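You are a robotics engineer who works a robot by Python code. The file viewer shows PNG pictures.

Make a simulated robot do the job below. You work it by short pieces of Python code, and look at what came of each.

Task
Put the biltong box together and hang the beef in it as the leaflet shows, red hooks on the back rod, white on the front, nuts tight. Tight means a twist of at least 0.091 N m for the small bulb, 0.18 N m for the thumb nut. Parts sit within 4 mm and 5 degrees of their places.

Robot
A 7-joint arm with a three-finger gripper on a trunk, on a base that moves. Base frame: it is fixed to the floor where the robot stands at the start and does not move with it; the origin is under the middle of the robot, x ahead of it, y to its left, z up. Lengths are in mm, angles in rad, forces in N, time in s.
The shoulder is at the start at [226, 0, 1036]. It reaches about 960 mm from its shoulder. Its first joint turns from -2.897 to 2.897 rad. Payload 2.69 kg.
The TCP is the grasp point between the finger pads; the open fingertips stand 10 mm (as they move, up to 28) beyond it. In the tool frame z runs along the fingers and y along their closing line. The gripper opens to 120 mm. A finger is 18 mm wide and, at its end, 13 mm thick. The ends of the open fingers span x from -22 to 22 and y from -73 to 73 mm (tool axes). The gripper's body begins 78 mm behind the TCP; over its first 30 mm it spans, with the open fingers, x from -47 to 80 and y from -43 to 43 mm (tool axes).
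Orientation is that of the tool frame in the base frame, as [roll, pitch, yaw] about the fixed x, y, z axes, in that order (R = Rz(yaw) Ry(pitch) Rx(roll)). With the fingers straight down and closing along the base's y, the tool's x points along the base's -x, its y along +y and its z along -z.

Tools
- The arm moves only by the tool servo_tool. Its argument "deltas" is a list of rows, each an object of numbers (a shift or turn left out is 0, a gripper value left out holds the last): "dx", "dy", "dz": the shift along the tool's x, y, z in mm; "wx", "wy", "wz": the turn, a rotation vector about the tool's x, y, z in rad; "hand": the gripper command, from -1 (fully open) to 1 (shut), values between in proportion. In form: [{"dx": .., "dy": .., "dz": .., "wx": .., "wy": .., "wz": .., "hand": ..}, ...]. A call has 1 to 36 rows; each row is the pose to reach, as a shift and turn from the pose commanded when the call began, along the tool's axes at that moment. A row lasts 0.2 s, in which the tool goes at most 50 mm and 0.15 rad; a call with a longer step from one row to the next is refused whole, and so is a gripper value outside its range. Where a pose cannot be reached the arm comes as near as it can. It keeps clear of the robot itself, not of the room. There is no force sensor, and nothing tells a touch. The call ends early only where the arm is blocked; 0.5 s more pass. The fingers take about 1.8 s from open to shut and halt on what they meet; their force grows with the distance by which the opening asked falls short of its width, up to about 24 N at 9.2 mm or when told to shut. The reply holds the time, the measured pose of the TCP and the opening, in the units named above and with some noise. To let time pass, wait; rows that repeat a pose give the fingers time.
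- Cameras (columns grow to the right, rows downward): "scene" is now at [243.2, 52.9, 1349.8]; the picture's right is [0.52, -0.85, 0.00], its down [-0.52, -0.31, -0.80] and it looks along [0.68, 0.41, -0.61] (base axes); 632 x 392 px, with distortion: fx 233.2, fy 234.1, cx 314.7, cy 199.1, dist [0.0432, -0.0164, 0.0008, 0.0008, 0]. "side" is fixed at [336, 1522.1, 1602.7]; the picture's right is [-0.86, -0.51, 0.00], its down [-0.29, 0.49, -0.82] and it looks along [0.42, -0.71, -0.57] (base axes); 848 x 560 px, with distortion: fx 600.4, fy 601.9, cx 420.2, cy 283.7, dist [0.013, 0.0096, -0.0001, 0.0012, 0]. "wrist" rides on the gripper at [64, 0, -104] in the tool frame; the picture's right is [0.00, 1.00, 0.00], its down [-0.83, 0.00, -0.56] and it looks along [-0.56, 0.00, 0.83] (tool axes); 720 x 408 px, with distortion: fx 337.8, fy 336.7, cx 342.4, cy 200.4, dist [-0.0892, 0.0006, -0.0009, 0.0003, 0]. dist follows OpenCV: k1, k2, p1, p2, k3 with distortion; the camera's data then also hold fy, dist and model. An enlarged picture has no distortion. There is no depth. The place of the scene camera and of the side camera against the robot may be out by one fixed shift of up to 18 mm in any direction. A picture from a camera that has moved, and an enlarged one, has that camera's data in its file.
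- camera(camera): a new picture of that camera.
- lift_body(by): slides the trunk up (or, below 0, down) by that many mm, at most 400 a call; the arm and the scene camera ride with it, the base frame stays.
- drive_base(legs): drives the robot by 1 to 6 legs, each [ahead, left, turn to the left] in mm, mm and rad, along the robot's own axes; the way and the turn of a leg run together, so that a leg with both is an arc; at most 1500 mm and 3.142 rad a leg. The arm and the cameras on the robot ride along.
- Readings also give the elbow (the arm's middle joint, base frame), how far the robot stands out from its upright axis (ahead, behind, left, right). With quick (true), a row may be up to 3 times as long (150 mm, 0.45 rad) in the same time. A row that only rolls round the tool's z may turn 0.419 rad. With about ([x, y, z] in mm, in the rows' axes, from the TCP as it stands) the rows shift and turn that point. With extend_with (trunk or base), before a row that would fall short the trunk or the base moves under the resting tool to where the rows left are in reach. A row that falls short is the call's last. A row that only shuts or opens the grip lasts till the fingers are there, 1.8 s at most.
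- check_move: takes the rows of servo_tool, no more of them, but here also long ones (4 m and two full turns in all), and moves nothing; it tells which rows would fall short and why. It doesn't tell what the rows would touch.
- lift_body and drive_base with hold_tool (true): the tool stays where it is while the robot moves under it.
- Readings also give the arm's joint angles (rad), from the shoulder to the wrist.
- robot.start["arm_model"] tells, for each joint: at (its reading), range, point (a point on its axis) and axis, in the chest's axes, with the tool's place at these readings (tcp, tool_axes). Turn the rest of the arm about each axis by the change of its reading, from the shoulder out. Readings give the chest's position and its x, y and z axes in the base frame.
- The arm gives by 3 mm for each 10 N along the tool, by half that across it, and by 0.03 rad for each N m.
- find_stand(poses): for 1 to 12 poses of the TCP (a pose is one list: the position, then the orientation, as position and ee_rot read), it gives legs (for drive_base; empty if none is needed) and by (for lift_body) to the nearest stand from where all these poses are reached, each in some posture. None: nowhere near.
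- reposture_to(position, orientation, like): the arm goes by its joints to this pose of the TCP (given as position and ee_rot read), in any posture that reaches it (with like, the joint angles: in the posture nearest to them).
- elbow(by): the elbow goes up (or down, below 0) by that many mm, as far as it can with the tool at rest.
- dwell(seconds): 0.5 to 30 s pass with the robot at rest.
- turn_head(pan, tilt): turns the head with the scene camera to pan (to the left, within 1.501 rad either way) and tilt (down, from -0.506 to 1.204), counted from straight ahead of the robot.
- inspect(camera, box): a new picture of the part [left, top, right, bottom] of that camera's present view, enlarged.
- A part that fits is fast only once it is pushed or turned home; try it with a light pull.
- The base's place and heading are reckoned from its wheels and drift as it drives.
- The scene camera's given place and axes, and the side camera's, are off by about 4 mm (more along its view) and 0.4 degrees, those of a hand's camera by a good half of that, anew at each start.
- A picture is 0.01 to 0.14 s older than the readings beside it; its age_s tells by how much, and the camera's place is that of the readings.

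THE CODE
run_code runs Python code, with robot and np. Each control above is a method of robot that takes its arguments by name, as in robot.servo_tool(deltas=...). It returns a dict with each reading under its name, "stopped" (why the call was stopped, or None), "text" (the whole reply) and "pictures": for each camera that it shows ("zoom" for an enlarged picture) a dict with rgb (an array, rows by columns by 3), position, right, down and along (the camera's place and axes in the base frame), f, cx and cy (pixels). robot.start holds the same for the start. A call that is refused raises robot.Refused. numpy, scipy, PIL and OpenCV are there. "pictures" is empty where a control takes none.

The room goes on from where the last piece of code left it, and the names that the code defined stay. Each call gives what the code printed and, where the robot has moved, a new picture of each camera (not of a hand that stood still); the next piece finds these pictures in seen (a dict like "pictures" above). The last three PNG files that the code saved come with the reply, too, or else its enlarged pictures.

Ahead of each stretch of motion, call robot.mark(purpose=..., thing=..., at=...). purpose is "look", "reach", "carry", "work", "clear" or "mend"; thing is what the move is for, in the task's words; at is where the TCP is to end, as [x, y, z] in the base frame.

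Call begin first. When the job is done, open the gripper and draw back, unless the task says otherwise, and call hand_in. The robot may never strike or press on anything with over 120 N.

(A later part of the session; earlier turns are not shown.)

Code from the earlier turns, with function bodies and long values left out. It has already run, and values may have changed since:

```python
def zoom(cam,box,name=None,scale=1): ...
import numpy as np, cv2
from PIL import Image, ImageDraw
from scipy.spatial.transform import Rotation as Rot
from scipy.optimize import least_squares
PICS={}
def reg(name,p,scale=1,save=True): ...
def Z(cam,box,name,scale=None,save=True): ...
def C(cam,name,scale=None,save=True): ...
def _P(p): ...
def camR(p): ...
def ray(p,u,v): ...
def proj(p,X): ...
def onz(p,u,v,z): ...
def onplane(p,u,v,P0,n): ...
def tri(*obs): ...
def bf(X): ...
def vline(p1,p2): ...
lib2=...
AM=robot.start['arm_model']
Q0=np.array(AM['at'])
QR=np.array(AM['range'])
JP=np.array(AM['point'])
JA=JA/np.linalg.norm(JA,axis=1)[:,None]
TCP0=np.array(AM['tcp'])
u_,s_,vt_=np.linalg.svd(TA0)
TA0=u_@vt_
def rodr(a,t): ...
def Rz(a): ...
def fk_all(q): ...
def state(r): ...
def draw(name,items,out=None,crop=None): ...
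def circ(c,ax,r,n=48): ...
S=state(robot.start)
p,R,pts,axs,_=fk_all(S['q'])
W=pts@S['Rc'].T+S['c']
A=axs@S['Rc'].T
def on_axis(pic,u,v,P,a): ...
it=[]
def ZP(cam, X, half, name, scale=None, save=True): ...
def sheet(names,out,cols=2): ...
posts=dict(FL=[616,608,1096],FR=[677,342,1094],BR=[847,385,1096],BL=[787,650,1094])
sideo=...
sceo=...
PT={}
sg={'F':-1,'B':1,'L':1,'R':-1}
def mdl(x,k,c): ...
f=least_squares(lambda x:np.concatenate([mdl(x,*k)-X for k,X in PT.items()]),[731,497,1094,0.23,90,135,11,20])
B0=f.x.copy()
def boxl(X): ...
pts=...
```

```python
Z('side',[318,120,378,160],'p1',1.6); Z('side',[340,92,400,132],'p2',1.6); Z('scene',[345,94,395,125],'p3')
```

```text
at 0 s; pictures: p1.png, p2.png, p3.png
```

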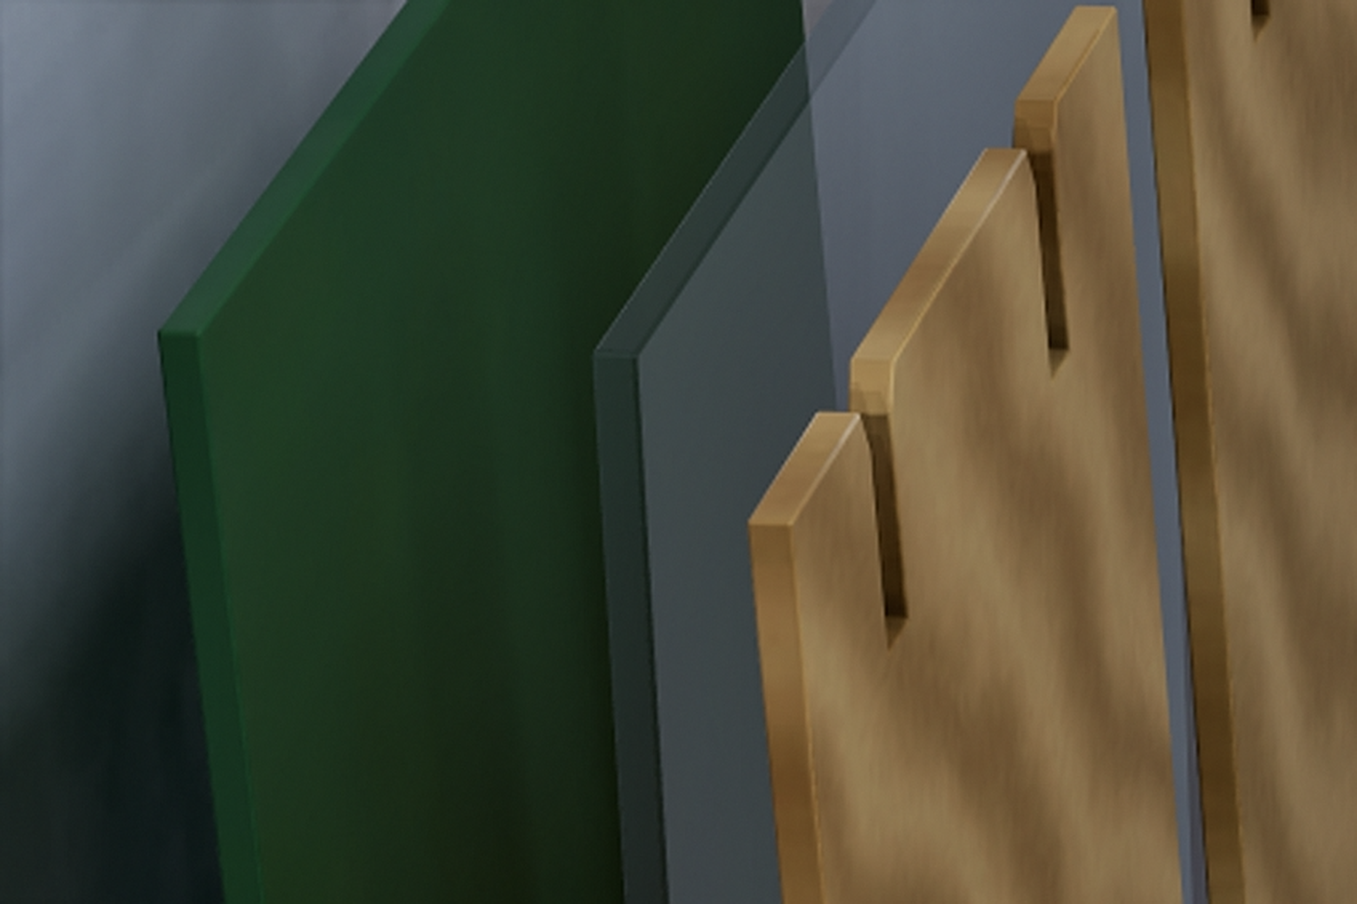

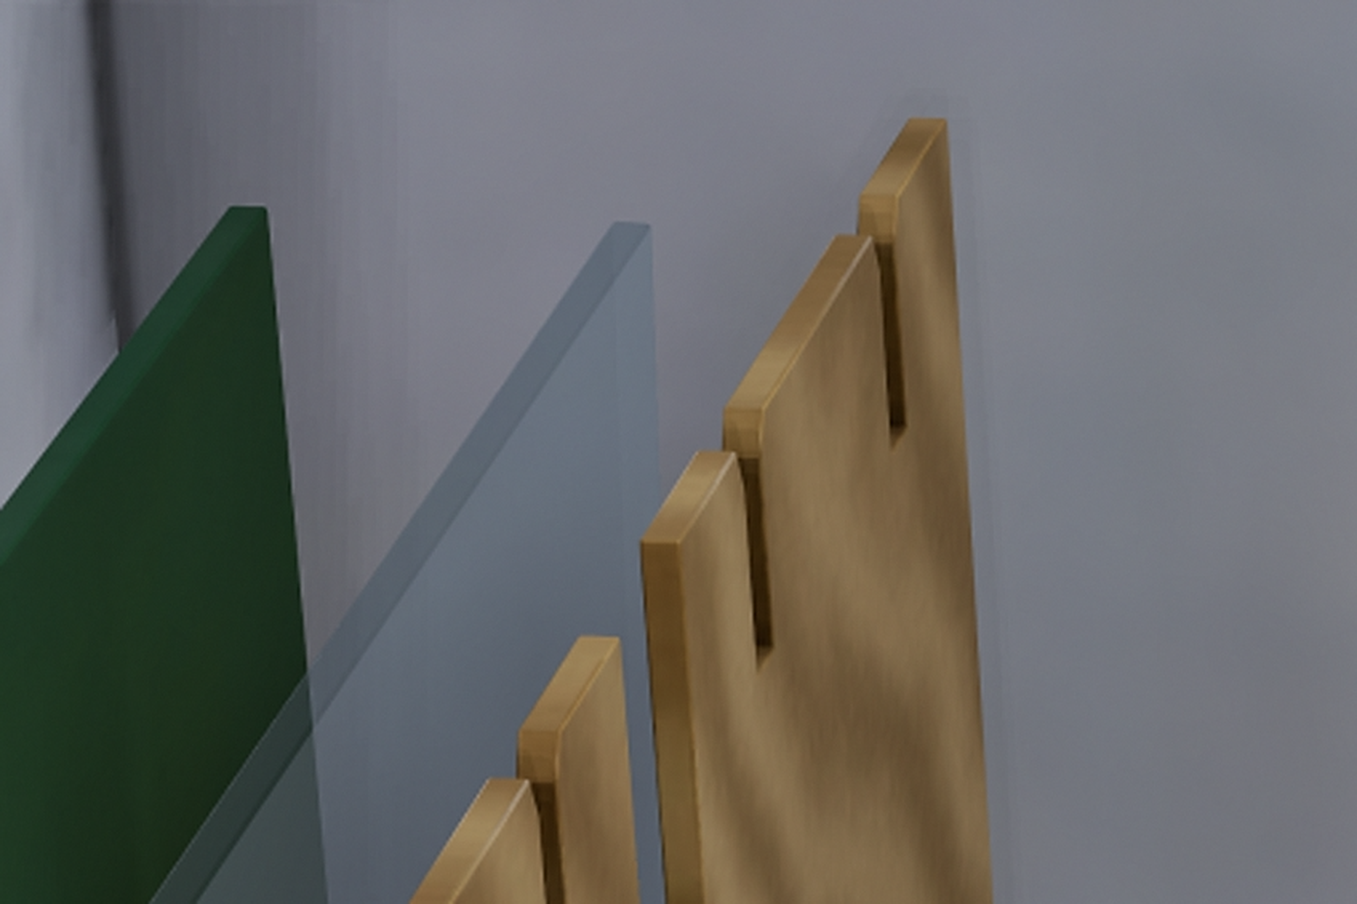

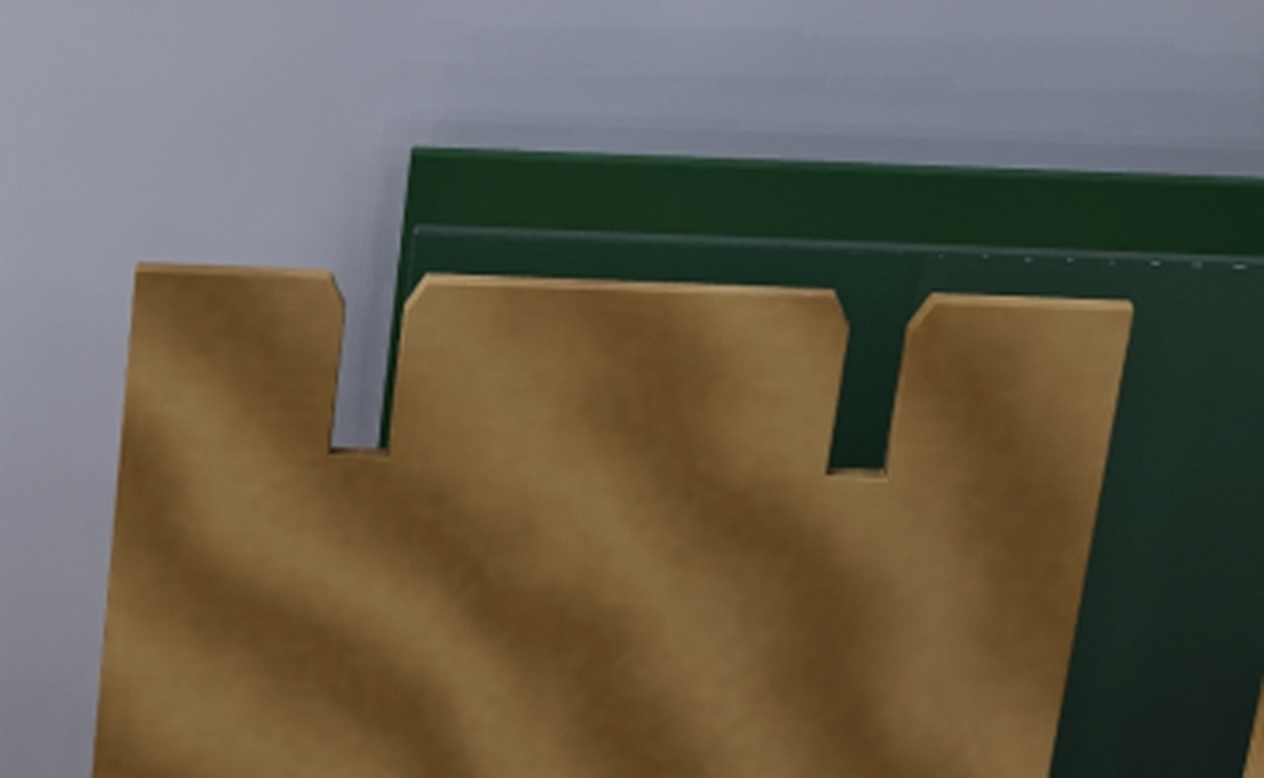

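```python
Z('side',[318,212,398,262],'p4',1.6); Z('scene',[395,96,445,127],'p5'); Z('side',[385,168,455,212],'p6',1.6)
```

```text
at 0 s; pictures: p4.png, p5.png, p6.png
```

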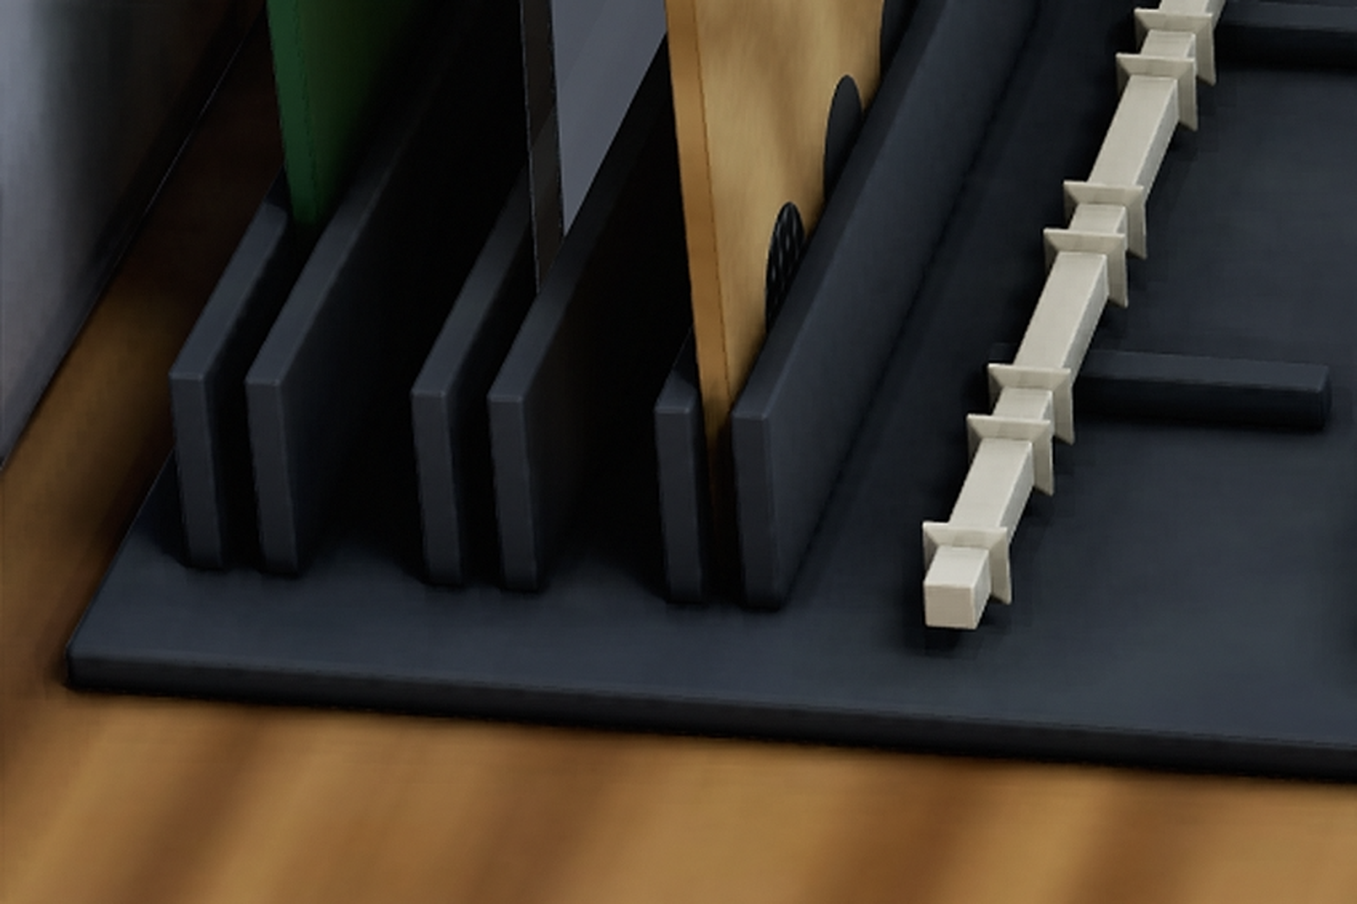

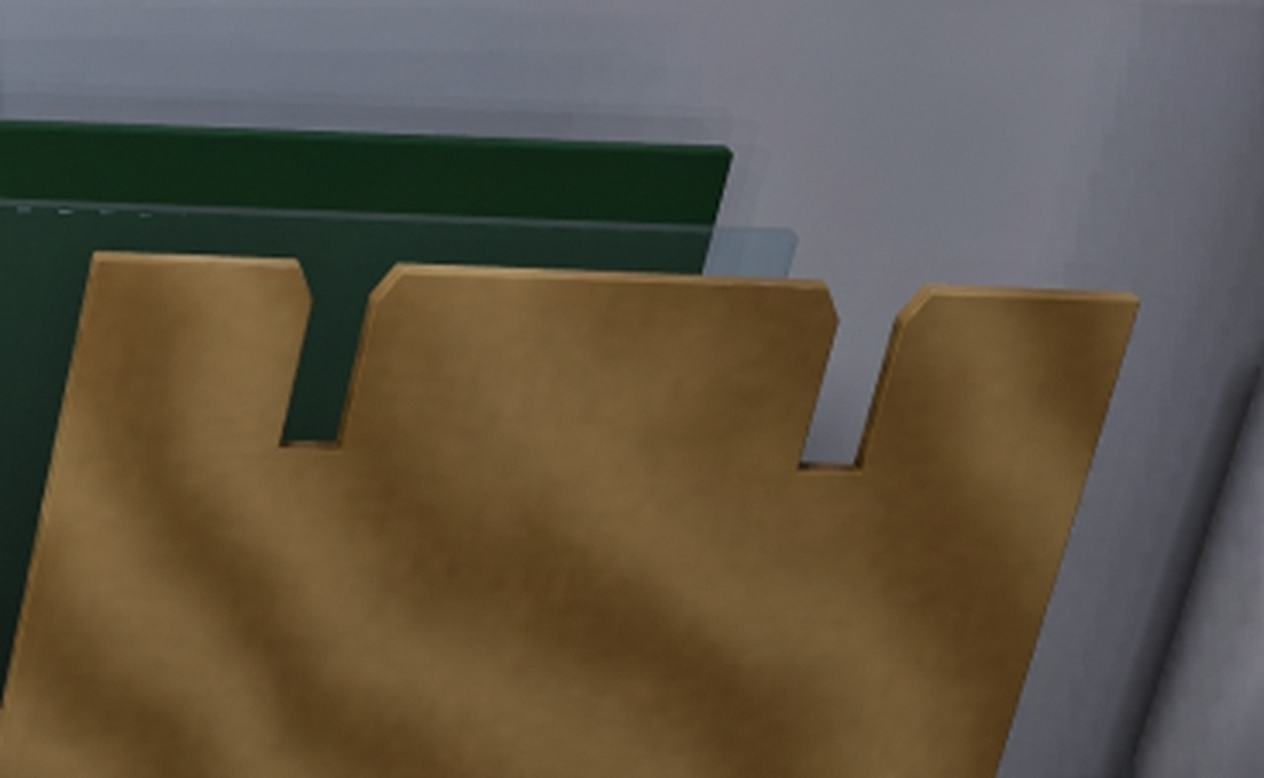

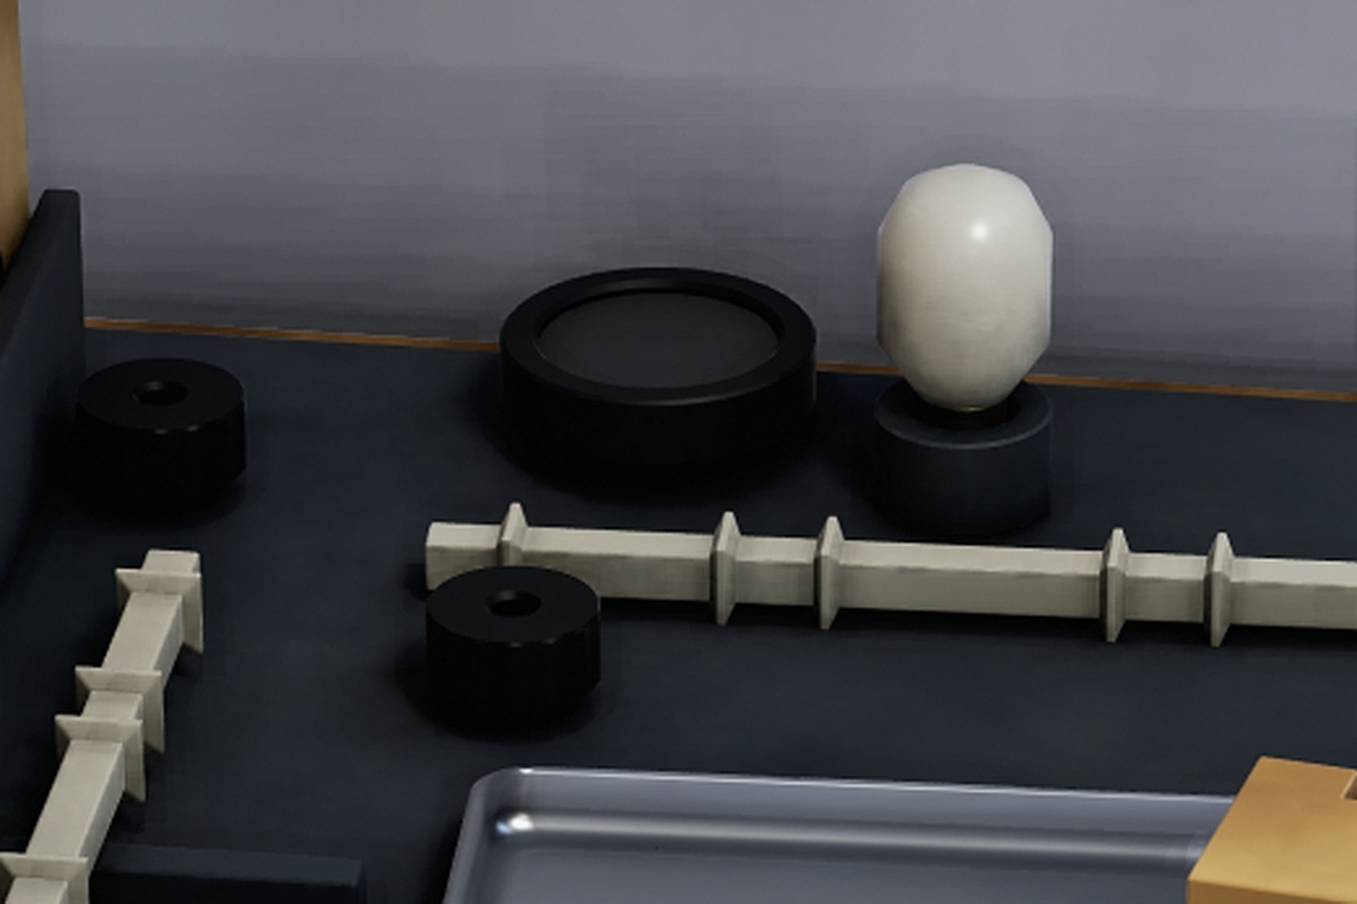

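```python
a=np.radians(22.3); eV=np.array([np.cos(a),np.sin(a),0]); eU=np.array([-np.sin(a),np.cos(a),0])
def wf(v): return v[0]*eV+v[1]*eU+np.array([0,0,v[2]])
T={}
for n,o in dict(s1L=[('p1',793,526),('p3',137,273)],s1R=[('p1',1116,8),('p3',1133,310)],s2L=[('p2',680,544),('p5',92,262)],s2R=[('p2',947,120),('p5',1139,303)],
  gL=[('p1',197,335),('p3',413,156)],gR=[('p2',267,208),('p5',733,154)],cL=[('p1',638,357),('p3',416,235)],cR=[('p2',651,225),('p5',798,238)]).items():
    X,res=tri(*o); T[n]=X; print(n,bf(X),res)
for n,(u,v) in dict(s1L=(750,523),gL=(160,332),cL=(595,354)).items(): print('thick',n,bf(onz('p1',u,v,T[n][2])-T[n]))
for u,v in [(329,279),(345,303),(329,457),(388,459),(405,306),(427,283),(833,298),(849,324),(826,477),(886,479),(909,327),(932,301)]:
    print(bf(onplane('p3',u,v,T['s1L'],eV)-T['s1L']))
# rack end face & mat
print('mat corner bottom',bf(onz('p4',69,688,790)))
P0=onz('p4',69,688,790)
print('mat top',bf(onplane('p4',69,652,P0,eU)))
zm=796
for u,v in [(189,567),(222,569),(262,572),(296,574),(667,601),(702,603),(742,606),(778,608)]: print('rack foot',bf(onz('p4',u,v,zm)))
P1=onz('p4',778,608,zm); print('rack top',bf(onplane('p4',768,415,P1,eU)))
P2=onz('p4',1322,431,zm); print('bar',bf(P2),bf(onplane('p4',1326,392,P2,eU)),bf(onz('p4',1330,367,806)))
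print('rod1 end',tri(('p4',950,587),('sa',1024,317))); 
for u,v in [(925,586),(974,589),(975,629),(927,626)]: print('rod end',bf(onplane('p4',u,v,wf([0,-18,0]),eU)))
```

```text
s1L [1247.09  -31.33 1073.71] [0.82 0.82]
s1R [1248.05 -187.68 1074.54] [0.86 0.86]
s2L [1247.83 -218.95 1074.58] [0.64 0.64]
s2R [1248.73 -375.84 1075.06] [0.75 0.75]
gL [1323.59  -75.25 1073.76] [0.93 0.93]
gR [1324.43 -330.7  1074.94] [1.01 1.01]
cL [1275.06  -75.75 1073.87] [0.92 0.92]
cR [1276.42 -331.12 1074.93] [0.93 0.93]
thick s1L [3.9  1.98 0.  ]
thick gL [3.25 2.21 0.  ]
thick cL [3.92 2.3  0.  ]
[ -0.   -30.86   1.21]
[  0.   -33.8   -2.39]
[  0.   -33.93 -26.71]
[ -0.   -43.45 -26.58]
[  0.   -43.35  -2.43]
[ -0.   -46.4    1.27]
[  -0.   -110.06    1.74]
[  -0.   -113.17   -2.13]
[  -0.   -113.39  -26.08]
[  -0.   -122.86  -25.94]
[   0.   -122.52   -2.17]
[  -0.   -125.4     1.95]
mat corner bottom [1339.16    3.49  790.  ]
mat top [1338.54    3.49  796.48]
rack foot [1327.62  -24.58  796.  ]
rack foot [1322.41  -24.76  796.  ]
rack foot [1316.05  -24.81  796.  ]
rack foot [1310.7   -25.01  796.  ]
rack foot [1252.12  -25.69  796.  ]
rack foot [1246.66  -25.91  796.  ]
rack foot [1240.37  -25.96  796.  ]
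rack foot [1234.76  -26.2   796.  ]
rack top [1234.46  -26.2   830.13]
bar [1162.   -92.1  796. ] [1161.2   -92.1   803.15] [1161.04  -95.09  806.  ]
rod1 end (array([1118.9 ,  445.24,  810.46]), array([0.04, 0.04]))
rod end [1209.38  -18.    807.04]
rod end [1201.76  -18.    807.19]
rod end [1201.91  -18.    800.09]
rod end [1209.39  -18.    799.95]
at 0 s; pictures: none, as the robot has not moved
```

```python
p,R,pts,axs,_=fk_all(np.zeros(7)); print(p);print(R);print(pts);print(axs)
# more box measures
ZP('side',[731,497,835],50,'b1',1.6); ZP('scene',[720,480,835],45,'b2'); ZP('side',[1000,240,815],75,'b3',1.6)
```

```text
[  99.99    0.14 -955.5 ]
[[-1. -0. -0.]
 [-0.  1. -0.]
 [ 0. -0. -1.]]
[[ 100.      0.    100.  ]
 [ 100.      0.      0.  ]
 [  99.96   -0.   -107.99]
 [ 135.24    0.02 -360.04]
 [  99.99    0.09 -475.3 ]
 [  99.99    0.13 -720.1 ]
 [  99.98    0.13 -790.1 ]]
[[ 0.  0. -1.]
 [-0. -1.  0.]
 [-0.  0. -1.]
 [ 0. -1. -0.]
 [ 0.  0. -1.]
 [ 0. -1. -0.]
 [-0. -0. -1.]]
at 0 s; pictures: b1.png, b2.png, b3.png
```

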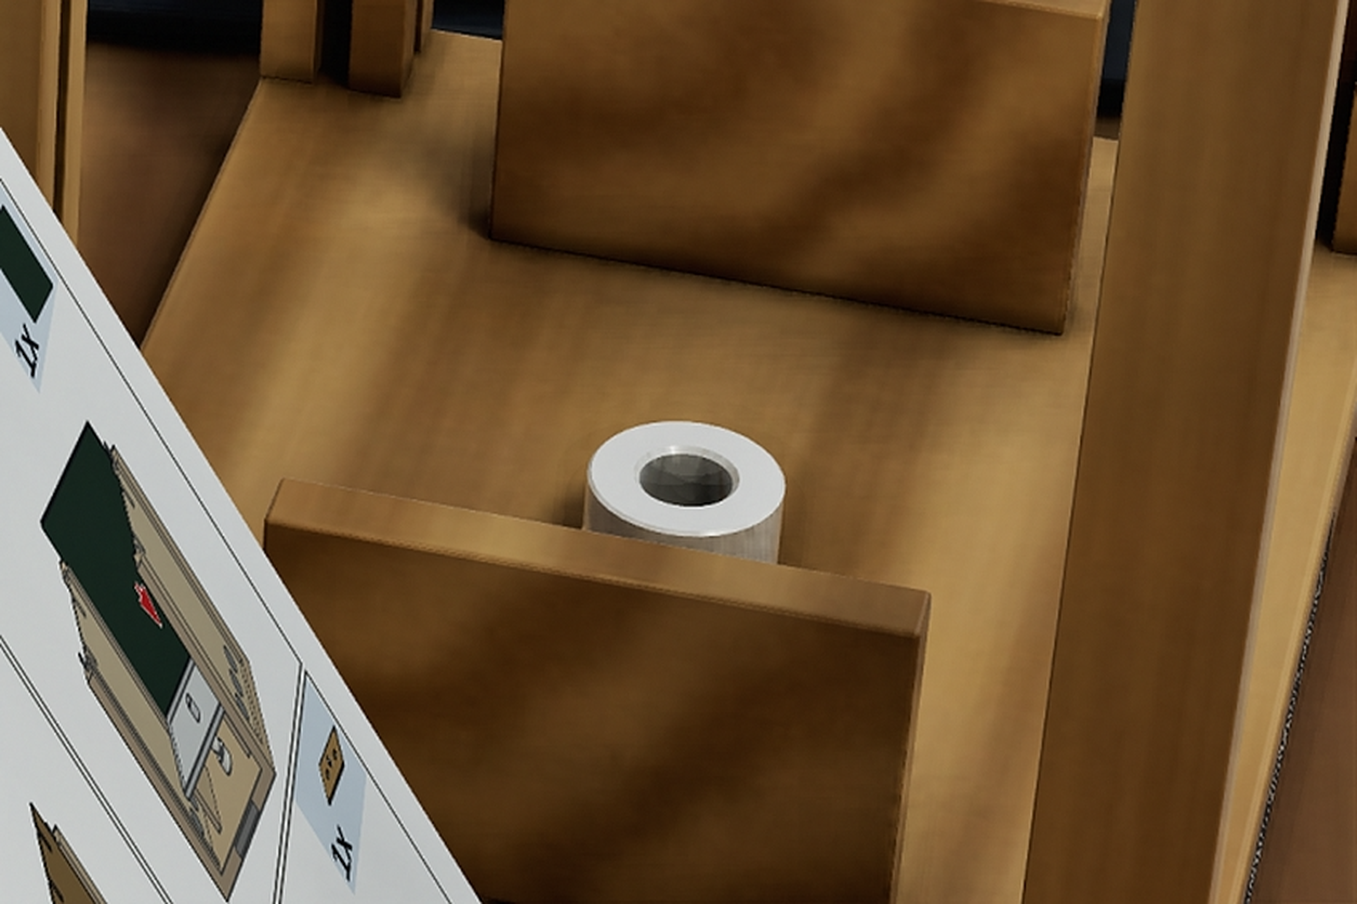

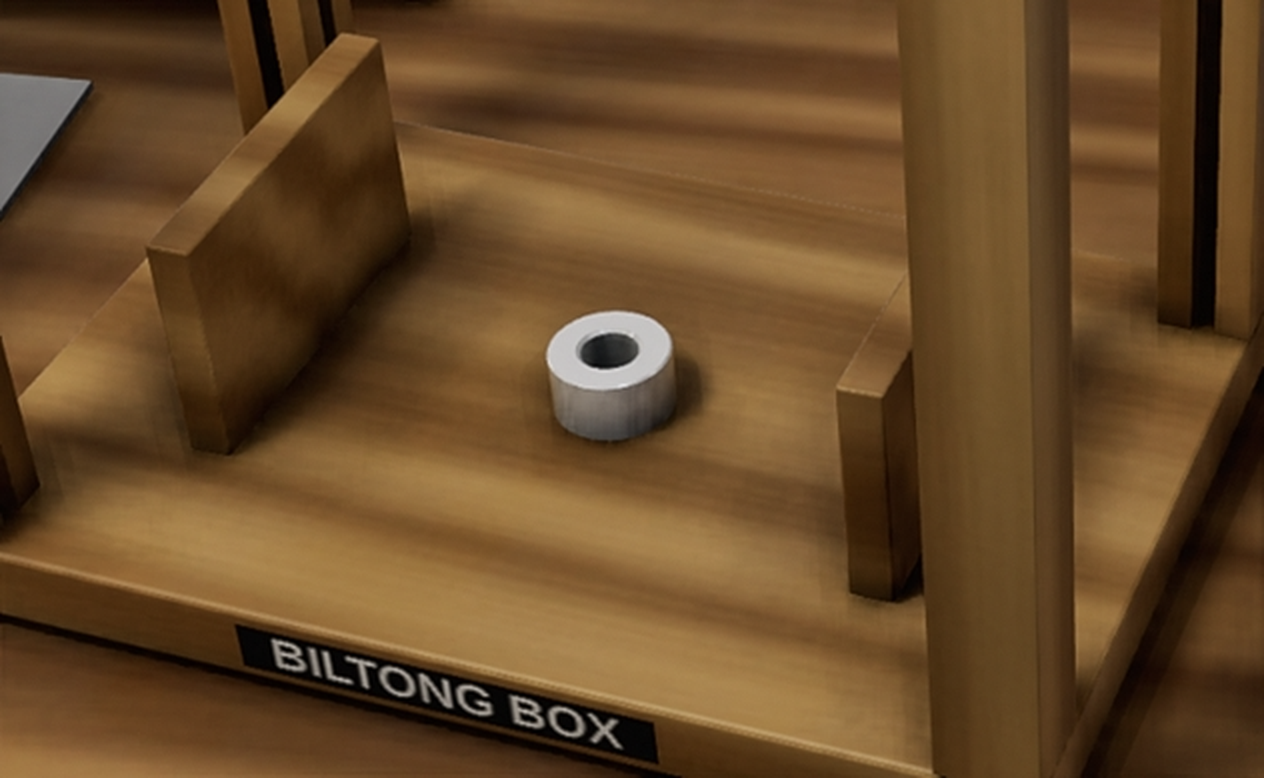

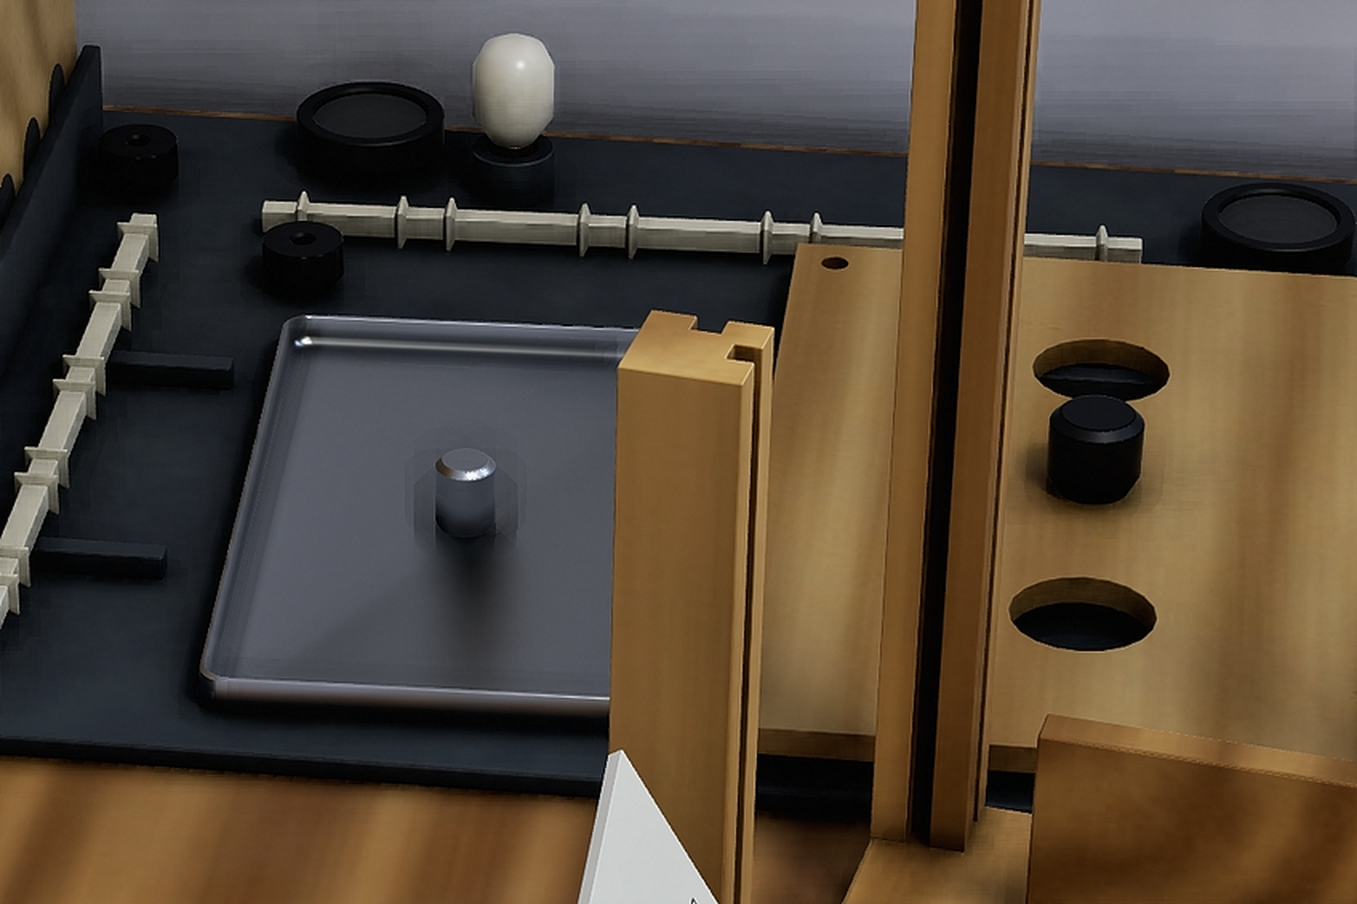

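```python
for n,o in dict(sock=[('b1',687,476),('b2',609,349)],supL_FL=[('b1',921,637),('b2',146,249)],supL_FR=[('b1',931,594),('b2',187,254)],supL_BR=[('b1',283,479),('b2',378,39)],supL_BL=[('b1',266,520),('b2',340,34)],
   supR_FLbot=[('b1',1062,334),('b2',850,595)],supR_FLtop=[('b1',1102,18),('b2',837,391)],postBR=[('b1',401,97),('b2',1159,322)]).items():
    X,res=tri(*o); print(n,boxl(X),X,res)
print('socket dia',np.linalg.norm(onz('b1',588,474,832)-onz('b1',786,484,832)),np.linalg.norm(onz('b1',640,478,831)-onz('b1',733,482,831)))
# bulb
cb=onz('p6',962,495,796); print('cup base',bf(cb))
n=np.array(PICS['p6']['position'])-cb; n[2]=0
for k,(u,v) in dict(top=(966,172),l=(878,270),r=(1052,270),cyl_top=(965,232),cyl_bot=(965,315),cuptop=(963,408),neck=(965,395)).items(): print(k,bf(onplane('p6',u,v,cb,n)))
for k,(u,v,u2,v2,z) in dict(vent=(500,338,816,338,812),nut1=(77,394,244,394,813),nut2=(428,604,599,604,813)).items():
    A_,B_=onz('p6',u,v,z),onz('p6',u2,v2,z); print(k,bf((A_+B_)/2),np.linalg.norm(A_-B_))
lib3=r'''
LU=360.04; LF=360.06; EO=35.25; LT=235.4
RT0=np.diag([-1.,1,-1])
def Ry_(a): c,s=np.cos(a),np.sin(a); return np.array([[c,0,-s],[0,1,0],[s,0,c]])   # about -y
def Rz_(a): c,s=np.cos(a),np.sin(a); return np.array([[c,s,0],[-s,c,0],[0,0,1]])   # about -z
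def fk(q):
    """shoulder-centred chest axes: elbow, wrist, tcp, Rtool, R3,R4"""
    R3=Rz_(q[0])@Ry_(q[1])@Rz_(q[2]); E=R3@np.array([EO,0,-LU]); R4=R3@Ry_(q[3]); W=E+R4@np.array([-EO,0,-LF])
    R7=R4@Rz_(q[4])@Ry_(q[5])@Rz_(q[6]); return E,W,W+R7@np.array([0,0,-LT]),R7@RT0,R3,R4
def wrap(a): return (a+np.pi)%(2*np.pi)-np.pi
def zyz(M):
    out=[]
    for sg in (1,-1):
        b=sg*np.arccos(np.clip(M[2,2],-1,1)); s=np.sin(b)
        if abs(s)<1e-8: continue
        a=np.arctan2(M[1,2]/s,-M[0,2]/s); c=np.arctan2(M[2,1]/s,M[2,0]/s); out.append((a,b,c))
    return out
def ik_all(p,R,psis=None,margin=0.0):
    """p,R in shoulder-centred chest axes"""
    W=p-R[:,2]*LT; d=np.linalg.norm(W); L=np.hypot(LU,EO)
    if d>=2*L-0.5: return []
    q4=2*np.arccos(d/(2*L))+2*np.arctan2(EO,LU)
    if not QR[3,0]<q4<QR[3,1]: return []
    w0=np.array([EO,0,-LU])+Ry_(q4)@np.array([-EO,0,-LF]); w0/=np.linalg.norm(w0)
    n=W/d; e0=np.array([EO,0,-LU]); e0=e0-w0*(e0@w0); e0/=np.linalg.norm(e0); F0=np.array([w0,e0,np.cross(w0,e0)]).T
    up=np.array([0,0,1.])-n*n[2]; up/=np.linalg.norm(up); lf=np.cross(up,n)
    out=[]
    for psi in (np.radians(np.arange(-180,180,5)) if psis is None else psis):
        e=np.cos(psi)*up+np.sin(psi)*lf; R3=np.array([n,e,np.cross(n,e)]).T@F0.T
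        M=(R3@Ry_(q4)).T@R@RT0.T
        for a in zyz(R3):
            for b in zyz(M):
                q=np.array([*a,q4,*b]); m=min((q-QR[:,0]).min(),(QR[:,1]-q).min())
                if m>margin: out.append((psi,q,m))
    return out
def psi_of(q):
    E,W=fk(q)[:2]; n=W/np.linalg.norm(W); up=np.array([0,0,1.])-n*n[2]; up/=np.linalg.norm(up); lf=np.cross(up,n); return np.arctan2(E@lf,E@up)
'''
open('lib3.py','w').write(lib3); exec(lib3)
E,W,p,R,_,_=fk(S['q']); print(E,W,p,R,np.degrees(psi_of(S['q'])))
for s in ik_all(p,R,[psi_of(S['q'])],-1): print(s)
```

```text
sock [   0.09    0.4  -260.72] [731.1  496.74 832.6 ] [1.94 1.94]
supL_FL [ -49.61   95.04 -215.3 ] [660.87 577.34 878.03] [1.85 1.85]
supL_FR [ -49.13   84.17 -214.87] [663.86 566.88 878.46] [2.06 2.06]
supL_BR [  49.87   85.09 -214.59] [759.96 590.64 878.74] [1.71 1.71]
supL_BL [  49.77   96.15 -214.94] [757.32 601.38 878.39] [1.48 1.48]
supR_FLbot [ -49.71  -83.92 -277.61] [702.13 403.19 815.71] [1.96 1.96]
supR_FLtop [ -49.79  -84.14 -214.23] [702.1  402.97 879.09] [1.7 1.7]
postBR [  73.93 -123.23 -277.47] [831.5  393.52 815.86] [2.12 2.12]
socket dia 31.976872157074823 15.043350608683442
cup base [1093.89 -368.69  796.  ]
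top [1094.02 -368.67  850.73]
l [1107.33 -367.01  834.16]
r [1080.57 -370.35  834.49]
cyl_top [1094.03 -368.67  840.7 ]
cyl_bot [1093.84 -368.69  826.73]
cuptop [1093.94 -368.68  810.93]
neck [1093.66 -368.72  813.15]
vent [1144.51 -384.38  812.  ] 49.83408469175689
nut1 [1217.89 -350.59  813.  ] 26.063193137840504
nut2 [1151.63 -286.87  813.  ] 25.80525966440128
[347.29  52.87  86.41] [ 210.11 -235.45  256.53] [ 210.39 -235.22   21.13] [[-1. -0.  0.]
 [-0.  1.  0.]
 [-0.  0. -1.]] 100.38255842897821
(np.float64(1.7520061561612563), array([-0.23,  1.75,  0.89,  2.14,  1.  ,  2.01,  1.03]), np.float64(-0.003878597348531354))
(np.float64(1.7520061561612563), array([-0.23,  1.75,  0.89,  2.14, -2.14, -2.01, -2.11]), np.float64(-0.003878597348531354))
(np.float64(1.7520061561612563), array([ 2.91, -1.75, -2.25,  2.14,  1.  ,  2.01,  1.03]), np.float64(-0.5990900983339629))
(np.float64(1.7520061561612563), array([ 2.91, -1.75, -2.25,  2.14, -2.14, -2.01, -2.11]), np.float64(-0.5990900983339629))
at 0 s; pictures: none, as the robot has not moved
```

```python
lib4=r'''
BA=np.radians(22.3); RB=Rz(BA)
def wf(v): return RB@np.array(v,float)
def bf(X): return RB.T@np.array(X,float)
def boxw(l): return Rz(B0[3])@np.array(l,float)+B0[:3]
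def boxl(X): return Rz(-B0[3])@(np.array(X)-B0[:3])
ENV={}
def add_b(n,v0,v1,u0,u1,z0,z1): ENV[n]=(wf([(v0+v1)/2,(u0+u1)/2,(z0+z1)/2]),RB,np.abs(np.array([v1-v0,u1-u0,z1-z0]))/2)
def add_x(n,x0,x1,y0,y1,z0,z1): ENV[n]=(boxw([(x0+x1)/2,(y0+y1)/2,(z0+z1)/2]),Rz(B0[3]),np.abs(np.array([x1-x0,y1-y0,z1-z0]))/2)
def sdist(P,skip=()):
    names=[n for n in ENV if n not in skip]; D=np.empty((len(names),len(P)))
    for i,n in enumerate(names):
        c,R,h=ENV[n]; d=np.abs((P-c)@R)-h; D[i]=np.linalg.norm(np.maximum(d,0),axis=1)+np.minimum(d.max(1),0)
    return names,D
def _grid(xs,ys,zs): return np.array([[x,y,z] for x in xs for y in ys for z in zs],float)
HAND=np.vstack([np.c_[_grid([-37,-10,20],[-32,0,32],[-88,-110,-135]),np.full(27,10)],np.c_[_grid([62,88],[-10,10],[-102,-135]),np.full(8,12)],
   [[0,0,-150,38],[0,0,-175,36],[0,0,-205,34]]])
def finger_pts(w):
    ext=tip_ext(w); return np.vstack([np.c_[_grid([-15,15],[w/2+7],[ext-7,ext-25,ext-45]),np.full(6,7)],np.c_[_grid([-2,2],[-w/2-7],[ext-7,ext-25,ext-45]),np.full(6,7)],
      [[-13,w/2+10,ext-58,11],[13,w/2+10,ext-58,11],[0,-w/2-10,ext-58,11],[-13,w/4+20,-55,11],[13,w/4+20,-55,11],[0,-w/4-20,-55,11]]])
def tip_ext(w): return float(np.interp(w,[0,30,60,90,120],[28,28,26,20,10]))
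def arm_spheres(q,sh,Rc):
    E,W,p,R,R3,R4=fk(q); L=[];N=[]
    for t in np.linspace(0,300,7): L.append([*(R3@[0,0,-t]),58]); N.append('upper')
    for s in (-15,15): L.append([*(E+R3@[0,s,0]),60]); N.append('elbow')
    for t in np.linspace(60,320,8): L.append([*(E+R4@[-EO*min(1,t/110),0,-t]),50 if t<130 else 42]); N.append('fore')
    L.append([*W,45]); N.append('wrist')
    L=np.array(L); L[:,:3]=L[:,:3]@Rc.T+sh; return L,N,Rc@p+sh,Rc@R
def clear_arm(q,sh,Rc,skip=()):
    L,N,p,R=arm_spheres(q,sh,Rc); names,D=sdist(L[:,:3],skip); D=D-L[:,3]; i,j=np.unravel_index(D.argmin(),D.shape); return D[i,j],N[j]+'/'+names[i]
def clear_hand(p,R,w=40,skip=(),fingers=True):
    H=np.vstack([HAND,finger_pts(w)]) if fingers else HAND; P=H[:,:3]@R.T+p; names,D=sdist(P,skip); D=D-H[:,3]; i,j=np.unravel_index(D.argmin(),D.shape); return D[i,j],('hand' if j<len(HAND) else 'finger')+'/'+names[i]
def stand(V,U,h=0,z=1036.5):
    """shoulder at bench V,U ; heading h (deg) from the bench normal"""
    return wf([V,U,z]),Rz(BA+np.radians(h))
def options(p,R,st,skip=(),margin=0.03,psis=None):
    sh,Rc=st; out=[]
    for psi,q,m in ik_all(Rc.T@(np.array(p)-sh),Rc.T@R,psis,margin):
        c,n=clear_arm(q,sh,Rc,skip); out.append((psi,q,m,c,n))
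    return out
def summ(p,R,st,cmin=15,**k):
    o=options(p,R,st,**k); s=''
    for nm,f in (('6+',lambda q:q[5]>0),('6-',lambda q:q[5]<0)):
        g=[x for x in o if f(x[1])]; ok=sorted(int(round(np.degrees(x[0]))) for x in g if x[3]>cmin)
        runs=[]
        for a in ok:
            if runs and a-runs[-1][1]<=5: runs[-1][1]=a
            else: runs.append([a,a])
        b=max(g,key=lambda x:x[3]) if g else None
        s+=f' {nm}:{runs}'+(f' best {b[3]:.0f} {b[4]} @{np.degrees(b[0]):.0f} q7 {b[1][6]:.1f}' if b else '')
    return s
def toolR(az,el=90,flip=False):
    """az: base-frame azimuth (deg) the tool leans/points to; el: how far it points below level; camera (+x) on the upper/forward side unless flip"""
    a,e=np.radians(az),np.radians(el); h=np.array([np.cos(a),np.sin(a),0]); z=h*np.cos(e)-np.array([0,0,1])*np.sin(e); x=h*np.sin(e)+np.array([0,0,1])*np.cos(e)
    if flip: x=-x
    return np.array([x,np.cross(z,x),z]).T
'''
open('lib4.py','w').write(lib4); exec(lib4)
add_b('bench',718,1370,-430,815,700,790); add_b('wallB',1373,1500,-600,2000,0,2500); add_b('wallR',-800,1500,-600,-434,0,2500)
for k in posts:
    x,y=sg[k[0]]*87,sg[k[1]]*136; add_x('post'+k,x-13,x+13,y-13,y+13,-303,20 if k in('FL','BR') else 0)
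add_x('base',-100,100,-149,149,-303,-277.5); add_x('supL',-50,50,84,96,-278,-214.5); add_x('supR',-50,50,-96,-84,-278,-214.5)
add_b('s1',1247,1252,-188,-31,796,1075); add_b('s2',1247,1252,-376,-219,796,1075); add_b('clear',1275,1280,-331,-75,796,1075); add_b('green',1323,1328,-331,-75,796,1075)
add_b('rack',1234,1328,-385,-25,796,830)
print('leaflet', bf(tri(('sa',369,102),('sb',381,470))[0]), bf(onz('s0',650,711,1052)), bf(onz('sa',362,575,790)), bf(onz('sa',473,415,792)))
BZ=np.degrees(B0[3]); BD=22.3
bulb=wf([1094,-368.7,858]); sock=boxw([0,0,-215])
for V,U in [(480,-100),(520,-100),(560,-100),(600,-100),(500,-50),(520,0),(450,0),(400,100),(350,250),(450,250)]:
    st=stand(V,U)
    print(V,U,'bulb',summ(bulb,toolR(BD+180),st)); print('     sock',summ(sock,toolR(BZ+180),st))
```

```text
leaflet [ 977.83  393.32 1051.82] [ 975.3   817.41 1052.  ] [833.41 392.48 790.  ] [1020.2   394.43  792.  ]
480 -100 bulb  6+:[[35, 130]] best 20 wrist/wallR @35 q7 2.5 6-:[[-130, -120], [-60, -35], [35, 130]] best 20 wrist/wallR @-50 q7 -0.0
     sock  6+:[[-75, -60]] best 37 fore/postBR @-60 q7 -1.5 6-:[[-75, -60], [60, 110]] best 81 fore/postFL @60 q7 -0.0
520 -100 bulb  6+:[[35, 125]] best 20 wrist/wallR @125 q7 2.2 6-:[[-45, -35], [35, 125]] best 20 wrist/wallR @125 q7 -1.0
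     sock  6+:[[-65, -60], [100, 110]] best 63 fore/postFL @110 q7 3.0 6-:[[-65, -60], [60, 110]] best 81 fore/postFL @60 q7 -0.0
560 -100 bulb  6+:[[45, 120]] best 20 wrist/wallR @50 q7 2.1 6-:[[45, 120]] best 20 wrist/wallR @50 q7 -1.0
     sock  6+:[[-60, -60], [105, 110]] best 63 fore/postFL @110 q7 3.0 6-:[[-60, -60], [60, 110]] best 83 fore/postFL @60 q7 -0.0
600 -100 bulb  6+:[[50, 60]] best 20 wrist/wallR @55 q7 2.0 6-:[[50, 60]] best 20 wrist/wallR @55 q7 -1.1
     sock  6+:[[-60, -60]] best 16 fore/postBR @-60 q7 -1.2 6-:[[-60, -60], [60, 110]] best 85 fore/postFL @60 q7 0.0
500 -50 bulb  6+:[[-40, -35], [35, 135]] best 20 wrist/wallR @35 q7 2.4 6-:[[-135, -35], [35, 135]] best 20 wrist/wallR @-60 q7 -0.1
     sock  6+:[[-75, -60], [60, 110]] best 69 fore/postFL @60 q7 3.0 6-:[[-75, -60], [60, 110]] best 69 fore/postFL @60 q7 -0.2
520 0 bulb  6+:[[-140, -115], [-70, -35], [35, 140]] best 20 wrist/wallR @-115 q7 3.0 6-:[[-140, -35], [35, 140]] best 20 wrist/wallR @-115 q7 -0.2
     sock  6+:[[-75, -60], [60, 110]] best 56 fore/postFL @60 q7 2.8 6-:[[-75, -60], [60, 110]] best 56 fore/postFL @60 q7 -0.3
450 0 bulb  6+:[] 6-:[]
     sock  6+:[[-110, -60], [60, 110]] best 57 fore/postFL @60 q7 2.9 6-:[[-110, -60], [60, 110]] best 57 fore/postFL @60 q7 -0.3
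400 100 bulb  6+:[] 6-:[]
     sock  6+:[[-65, -60], [60, 70]] best 34 fore/postFL @60 q7 2.6 6-:[[-65, -60], [60, 70]] best 34 fore/postFL @60 q7 -0.5
350 250 bulb  6+:[] 6-:[]
     sock  6+:[[-60, -55], [55, 55]] best 34 fore/postFR @-55 q7 -2.4 6-:[[-60, -55], [55, 55]] best 34 fore/postFR @-55 q7 0.7
450 250 bulb  6+:[] 6-:[]
     sock  6+:[[-65, -60]] best 28 fore/postFR @-60 q7 -2.2 6-:[[-65, -60]] best 28 fore/postFR @-60 q7 0.9
at 0 s; pictures: none, as the robot has not moved
```

```python
# leaflet as stacked slabs
for i,(z0,z1) in enumerate(zip(np.linspace(790,1052,7)[:-1],np.linspace(790,1052,7)[1:])):
    add_b('leaf%d'%i,833+(z0-790)/262*143,1020 if i==0 else 985,390,820,z0,z1)
ps=np.radians(np.arange(-180,180,5))
def short(p,R,st,skip=(),cmin=15,br=-1):
    o=[x for x in options(p,R,st,skip) if x[1][5]*br>0 or br==0]; ok=sorted(set(int(round(np.degrees(x[0]))) for x in o if x[3]>cmin)); runs=[]
    for a in ok:
        if runs and a-runs[-1][1]<=5: runs[-1][1]=a
        else: runs.append([a,a])
    if not o: return '--'
    b=max(o,key=lambda x:x[3]); return str(runs) if runs else f'({b[3]:.0f} {b[4]})'
for al in (35,45):
  print('alpha',al)
  for V,U in [(630,-115),(590,-115),(560,-50),(630,0),(500,0),(450,100),(400,150),(350,180),(300,180),(500,180),(450,300)]:
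    st=stand(V,U); s=f'{V},{U}: '
    for n,c in (('s1',[1249,-109,1075]),('s2',[1250,-297,1075]),('gr',[1326,-203,1075]),('cl',[1277,-203,1075])):
        s+=n+short(wf(c),toolR(BD-90,al),st)+' '
    s+='| '
    for n,c,az in (('R',[0,-136],BZ),('L',[0,136],BZ),('B',[87,0],BZ-90),('F',[-87,0],BZ-90)):
        s+=n+short(boxw([*c,286]),toolR(az,al),st)+short(boxw([*c,0]),toolR(az,al),st)+' '
    print(s)
```

```text
alpha 35
630,-115: s1(-21 upper/postFR) s2[[-60, -55], [165, 170]] gr-- cl[[-50, -45]] | R[[130, 170]]-- L[[110, 155]][[75, 165]] B---- F---- 
590,-115: s1[[-40, -35]] s2[[-180, -180], [-70, -45], [165, 175]] gr-- cl[[-70, -35]] | R[[120, 160]]-- L[[110, 160]][[70, 165]] B---- F---- 
560,-50: s1(-30 elbow/postBR) s2[[-180, -35], [175, 175]] gr-- cl-- | R[[105, 150]]-- L[[105, 135]][[70, 130]] B--[[85, 90]] F---- 
630,0: s1(-38 upper/postFR) s2[[-170, -170], [-80, -55]] gr(2 wrist/wallB) cl[[-70, -50]] | R[[115, 170]]-- L[[105, 120]][[75, 120]] B--[[95, 95]] F---- 
500,0: s1-- s2-- gr-- cl-- | R[[105, 135]]-- L[[105, 105]][[70, 90]] B--[[85, 90]] F--[[95, 115]] 
450,100: s1-- s2-- gr-- cl-- | R[[-105, -105], [105, 110]]-- L[[115, 155]][[-75, -70], [80, 160]] B--[[85, 110]] F--[[95, 140]] 
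400,150: s1-- s2-- gr-- cl-- | R[[-120, -105], [105, 110]][[-130, -65], [65, 115]] L[[105, 150]][[-85, -70], [70, 160]] B--[[85, 120]] F--[[90, 145]] 
350,180: s1-- s2-- gr-- cl-- | R[[-130, -105], [105, 115]][[-140, -70], [70, 120]] L[[105, 155]][[-95, -70], [70, 160]] B--[[80, 110]] F--[[85, 145]] 
300,180: s1-- s2-- gr-- cl-- | R[[-135, -105], [105, 125]][[-145, -70], [70, 135]] L[[-115, -105], [105, 140]][[-115, -70], [70, 155]] B---- F--[[85, 145]] 
500,180: s1-- s2-- gr-- cl-- | R[[-125, -105]]-- L[[105, 145]][[-75, -65], [65, 155]] B--[[85, 140]] F[[130, 150]][[95, 155]] 
450,300: s1-- s2-- gr-- cl-- | R[[-145, -105]][[-155, -70], [70, 80]] L[[105, 125]][[-100, -65], [65, 135]] B--[[80, 150]] F[[110, 145]][[85, 160]] 
alpha 45
630,-115: s1(-12 upper/postFR) s2[[-65, -60], [65, 65], [155, 160]] gr-- cl[[-60, -50]] | R[[125, 150]][[80, 85], [115, 160]] L[[125, 130]][[70, 150]] B--[[70, 75]] F---- 
590,-115: s1[[-50, -35]] s2[[-75, -50], [150, 170]] gr-- cl[[-180, -180], [-85, -35], [175, 175]] | R[[115, 145]][[65, 75], [100, 155]] L[[130, 135]][[70, 155]] B--[[70, 70]] F---- 
560,-50: s1-- s2-- gr-- cl-- | R[[120, 135]]-- L[[120, 140]][[70, 115]] B--[[75, 100]] F--[[80, 90]] 
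630,0: s1[[-60, -60]] s2[[-85, -55]] gr-- cl[[-75, -55]] | R[[140, 145]]-- L[[115, 115]][[70, 110]] B--[[80, 100]] F--[[90, 100]] 
500,0: s1-- s2-- gr-- cl-- | R[[115, 120]][[-90, -65], [65, 130]] L--[[-70, -70], [70, 85]] B--[[75, 100]] F--[[80, 110]] 
450,100: s1-- s2-- gr-- cl-- | R--[[-110, -65], [65, 115]] L--[[-80, -70], [80, 150]] B--[[75, 105]] F--[[80, 130]] 
400,150: s1-- s2-- gr-- cl-- | R--[[-120, -70], [70, 115]] L[[115, 135]][[-85, -70], [70, 145]] B--[[70, 110]] F--[[80, 135]] 
350,180: s1-- s2-- gr-- cl-- | R[[-120, -115]][[-130, -70], [70, 115]] L[[115, 140]][[-100, -70], [70, 150]] B--[[70, 110]] F--[[75, 135]] 
300,180: s1-- s2-- gr-- cl-- | R[[-125, -115], [115, 115]][[-135, -70], [70, 125]] L--[[-110, -70], [70, 155]] B---- F--[[75, 135]] 
500,180: s1-- s2-- gr-- cl-- | R[[-115, -115]][[-125, -65], [65, 85]] L[[115, 130]][[-80, -70], [70, 140]] B--[[75, 135]] F--[[85, 145]] 
450,300: s1-- s2-- gr-- cl-- | R[[-130, -115]][[-140, -70], [70, 85]] L[[115, 115]][[-95, -70], [70, 130]] B--[[70, 145]] F[[115, 135]][[75, 150]]
at 0 s; pictures: none, as the robot has not moved
```

```python
def span(p,R,st,skip=(),cmin=15,br=-1,side=1,margin=0.02):
    o=[x for x in options(p,R,st,skip,margin,psis=np.radians(np.arange(0,181,5))*side) if x[1][5]*br>0 and x[3]>cmin]
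    return len(o)
def smap(poses,Vs,Us,**k):
    print('     '+' '.join('%4d'%u for u in Us))
    for V in Vs:
        print('%4d '%V+' '.join('%4d'%min(span(p,R,stand(V,U),**k) for p,R in poses) for U in Us))
al=38
Us=list(range(600,-201,-100)); Vs=[620,560,500,440,380,320,260]
for n,c,az in (('R',[0,-136],BZ),('L',[0,136],BZ),('B',[87,0],BZ-90),('F',[-87,0],BZ-90)):
    print(n); smap([(boxw([*c,z]),toolR(az,al)) for z in (288,140,0)],Vs,Us)
```

```text
R
      600  500  400  300  200  100    0 -100 -200
 620    0    0    0    0    0    0    0    0    4
 560    0    0    0    0    0    0    0   10    4
 500    0    0    0    0    0    0    0    9    4
 440    0    0    0    0    0    2    6    9    0
 380    0    6    0    0    1    3    6    9    0
 320    0    0    6    2    3    5    7   10    0
 260    0    0   11    9    6    7    9    3    0
L
      600  500  400  300  200  100    0 -100 -200
 620    0    0    0    0    0    6    4    9    0
 560    0    0    0    0    9    7    2    9    0
 500    0    0    0    5    8    8    0   10    0
 440    0    0    2    5    8    7    0   11    0
 380    1    2    4    6    9    0    2    0    0
 320    7    5    6    8    9    0    5    0    0
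 260   12   11   11    9    0    1    0    0    0
B
      600  500  400  300  200  100    0 -100 -200
 620    2    3    6    6    2    0    0    0    0
 560    5    7    9    7    5    0    0    0    0
 500    0    9    7    5    0    0    0    0    0
 440    0    0    0    0    0    0    0    0    0
 380    0    0    0    0    0    0    0    0    0
 320    0    0    0    0    0    0    0    0    0
 260    0    0    0    0    0    0    0    0    0
F
      600  500  400  300  200  100    0 -100 -200
 620    4    2    0    1    0    0    0    0    0
 560    2    3    4    4    4    0    0    0    0
 500    0    0    3    6    6    0    0    0    0
 440    3    4    7   10    5    0    0    0    0
 380   11   10    9    7    2    0    0    0    0
 320    0    8    7    2    0    0    0    0    0
 260    0    0    0    0    0    0    0    0    0
at 0 s; pictures: none, as the robot has not moved
```

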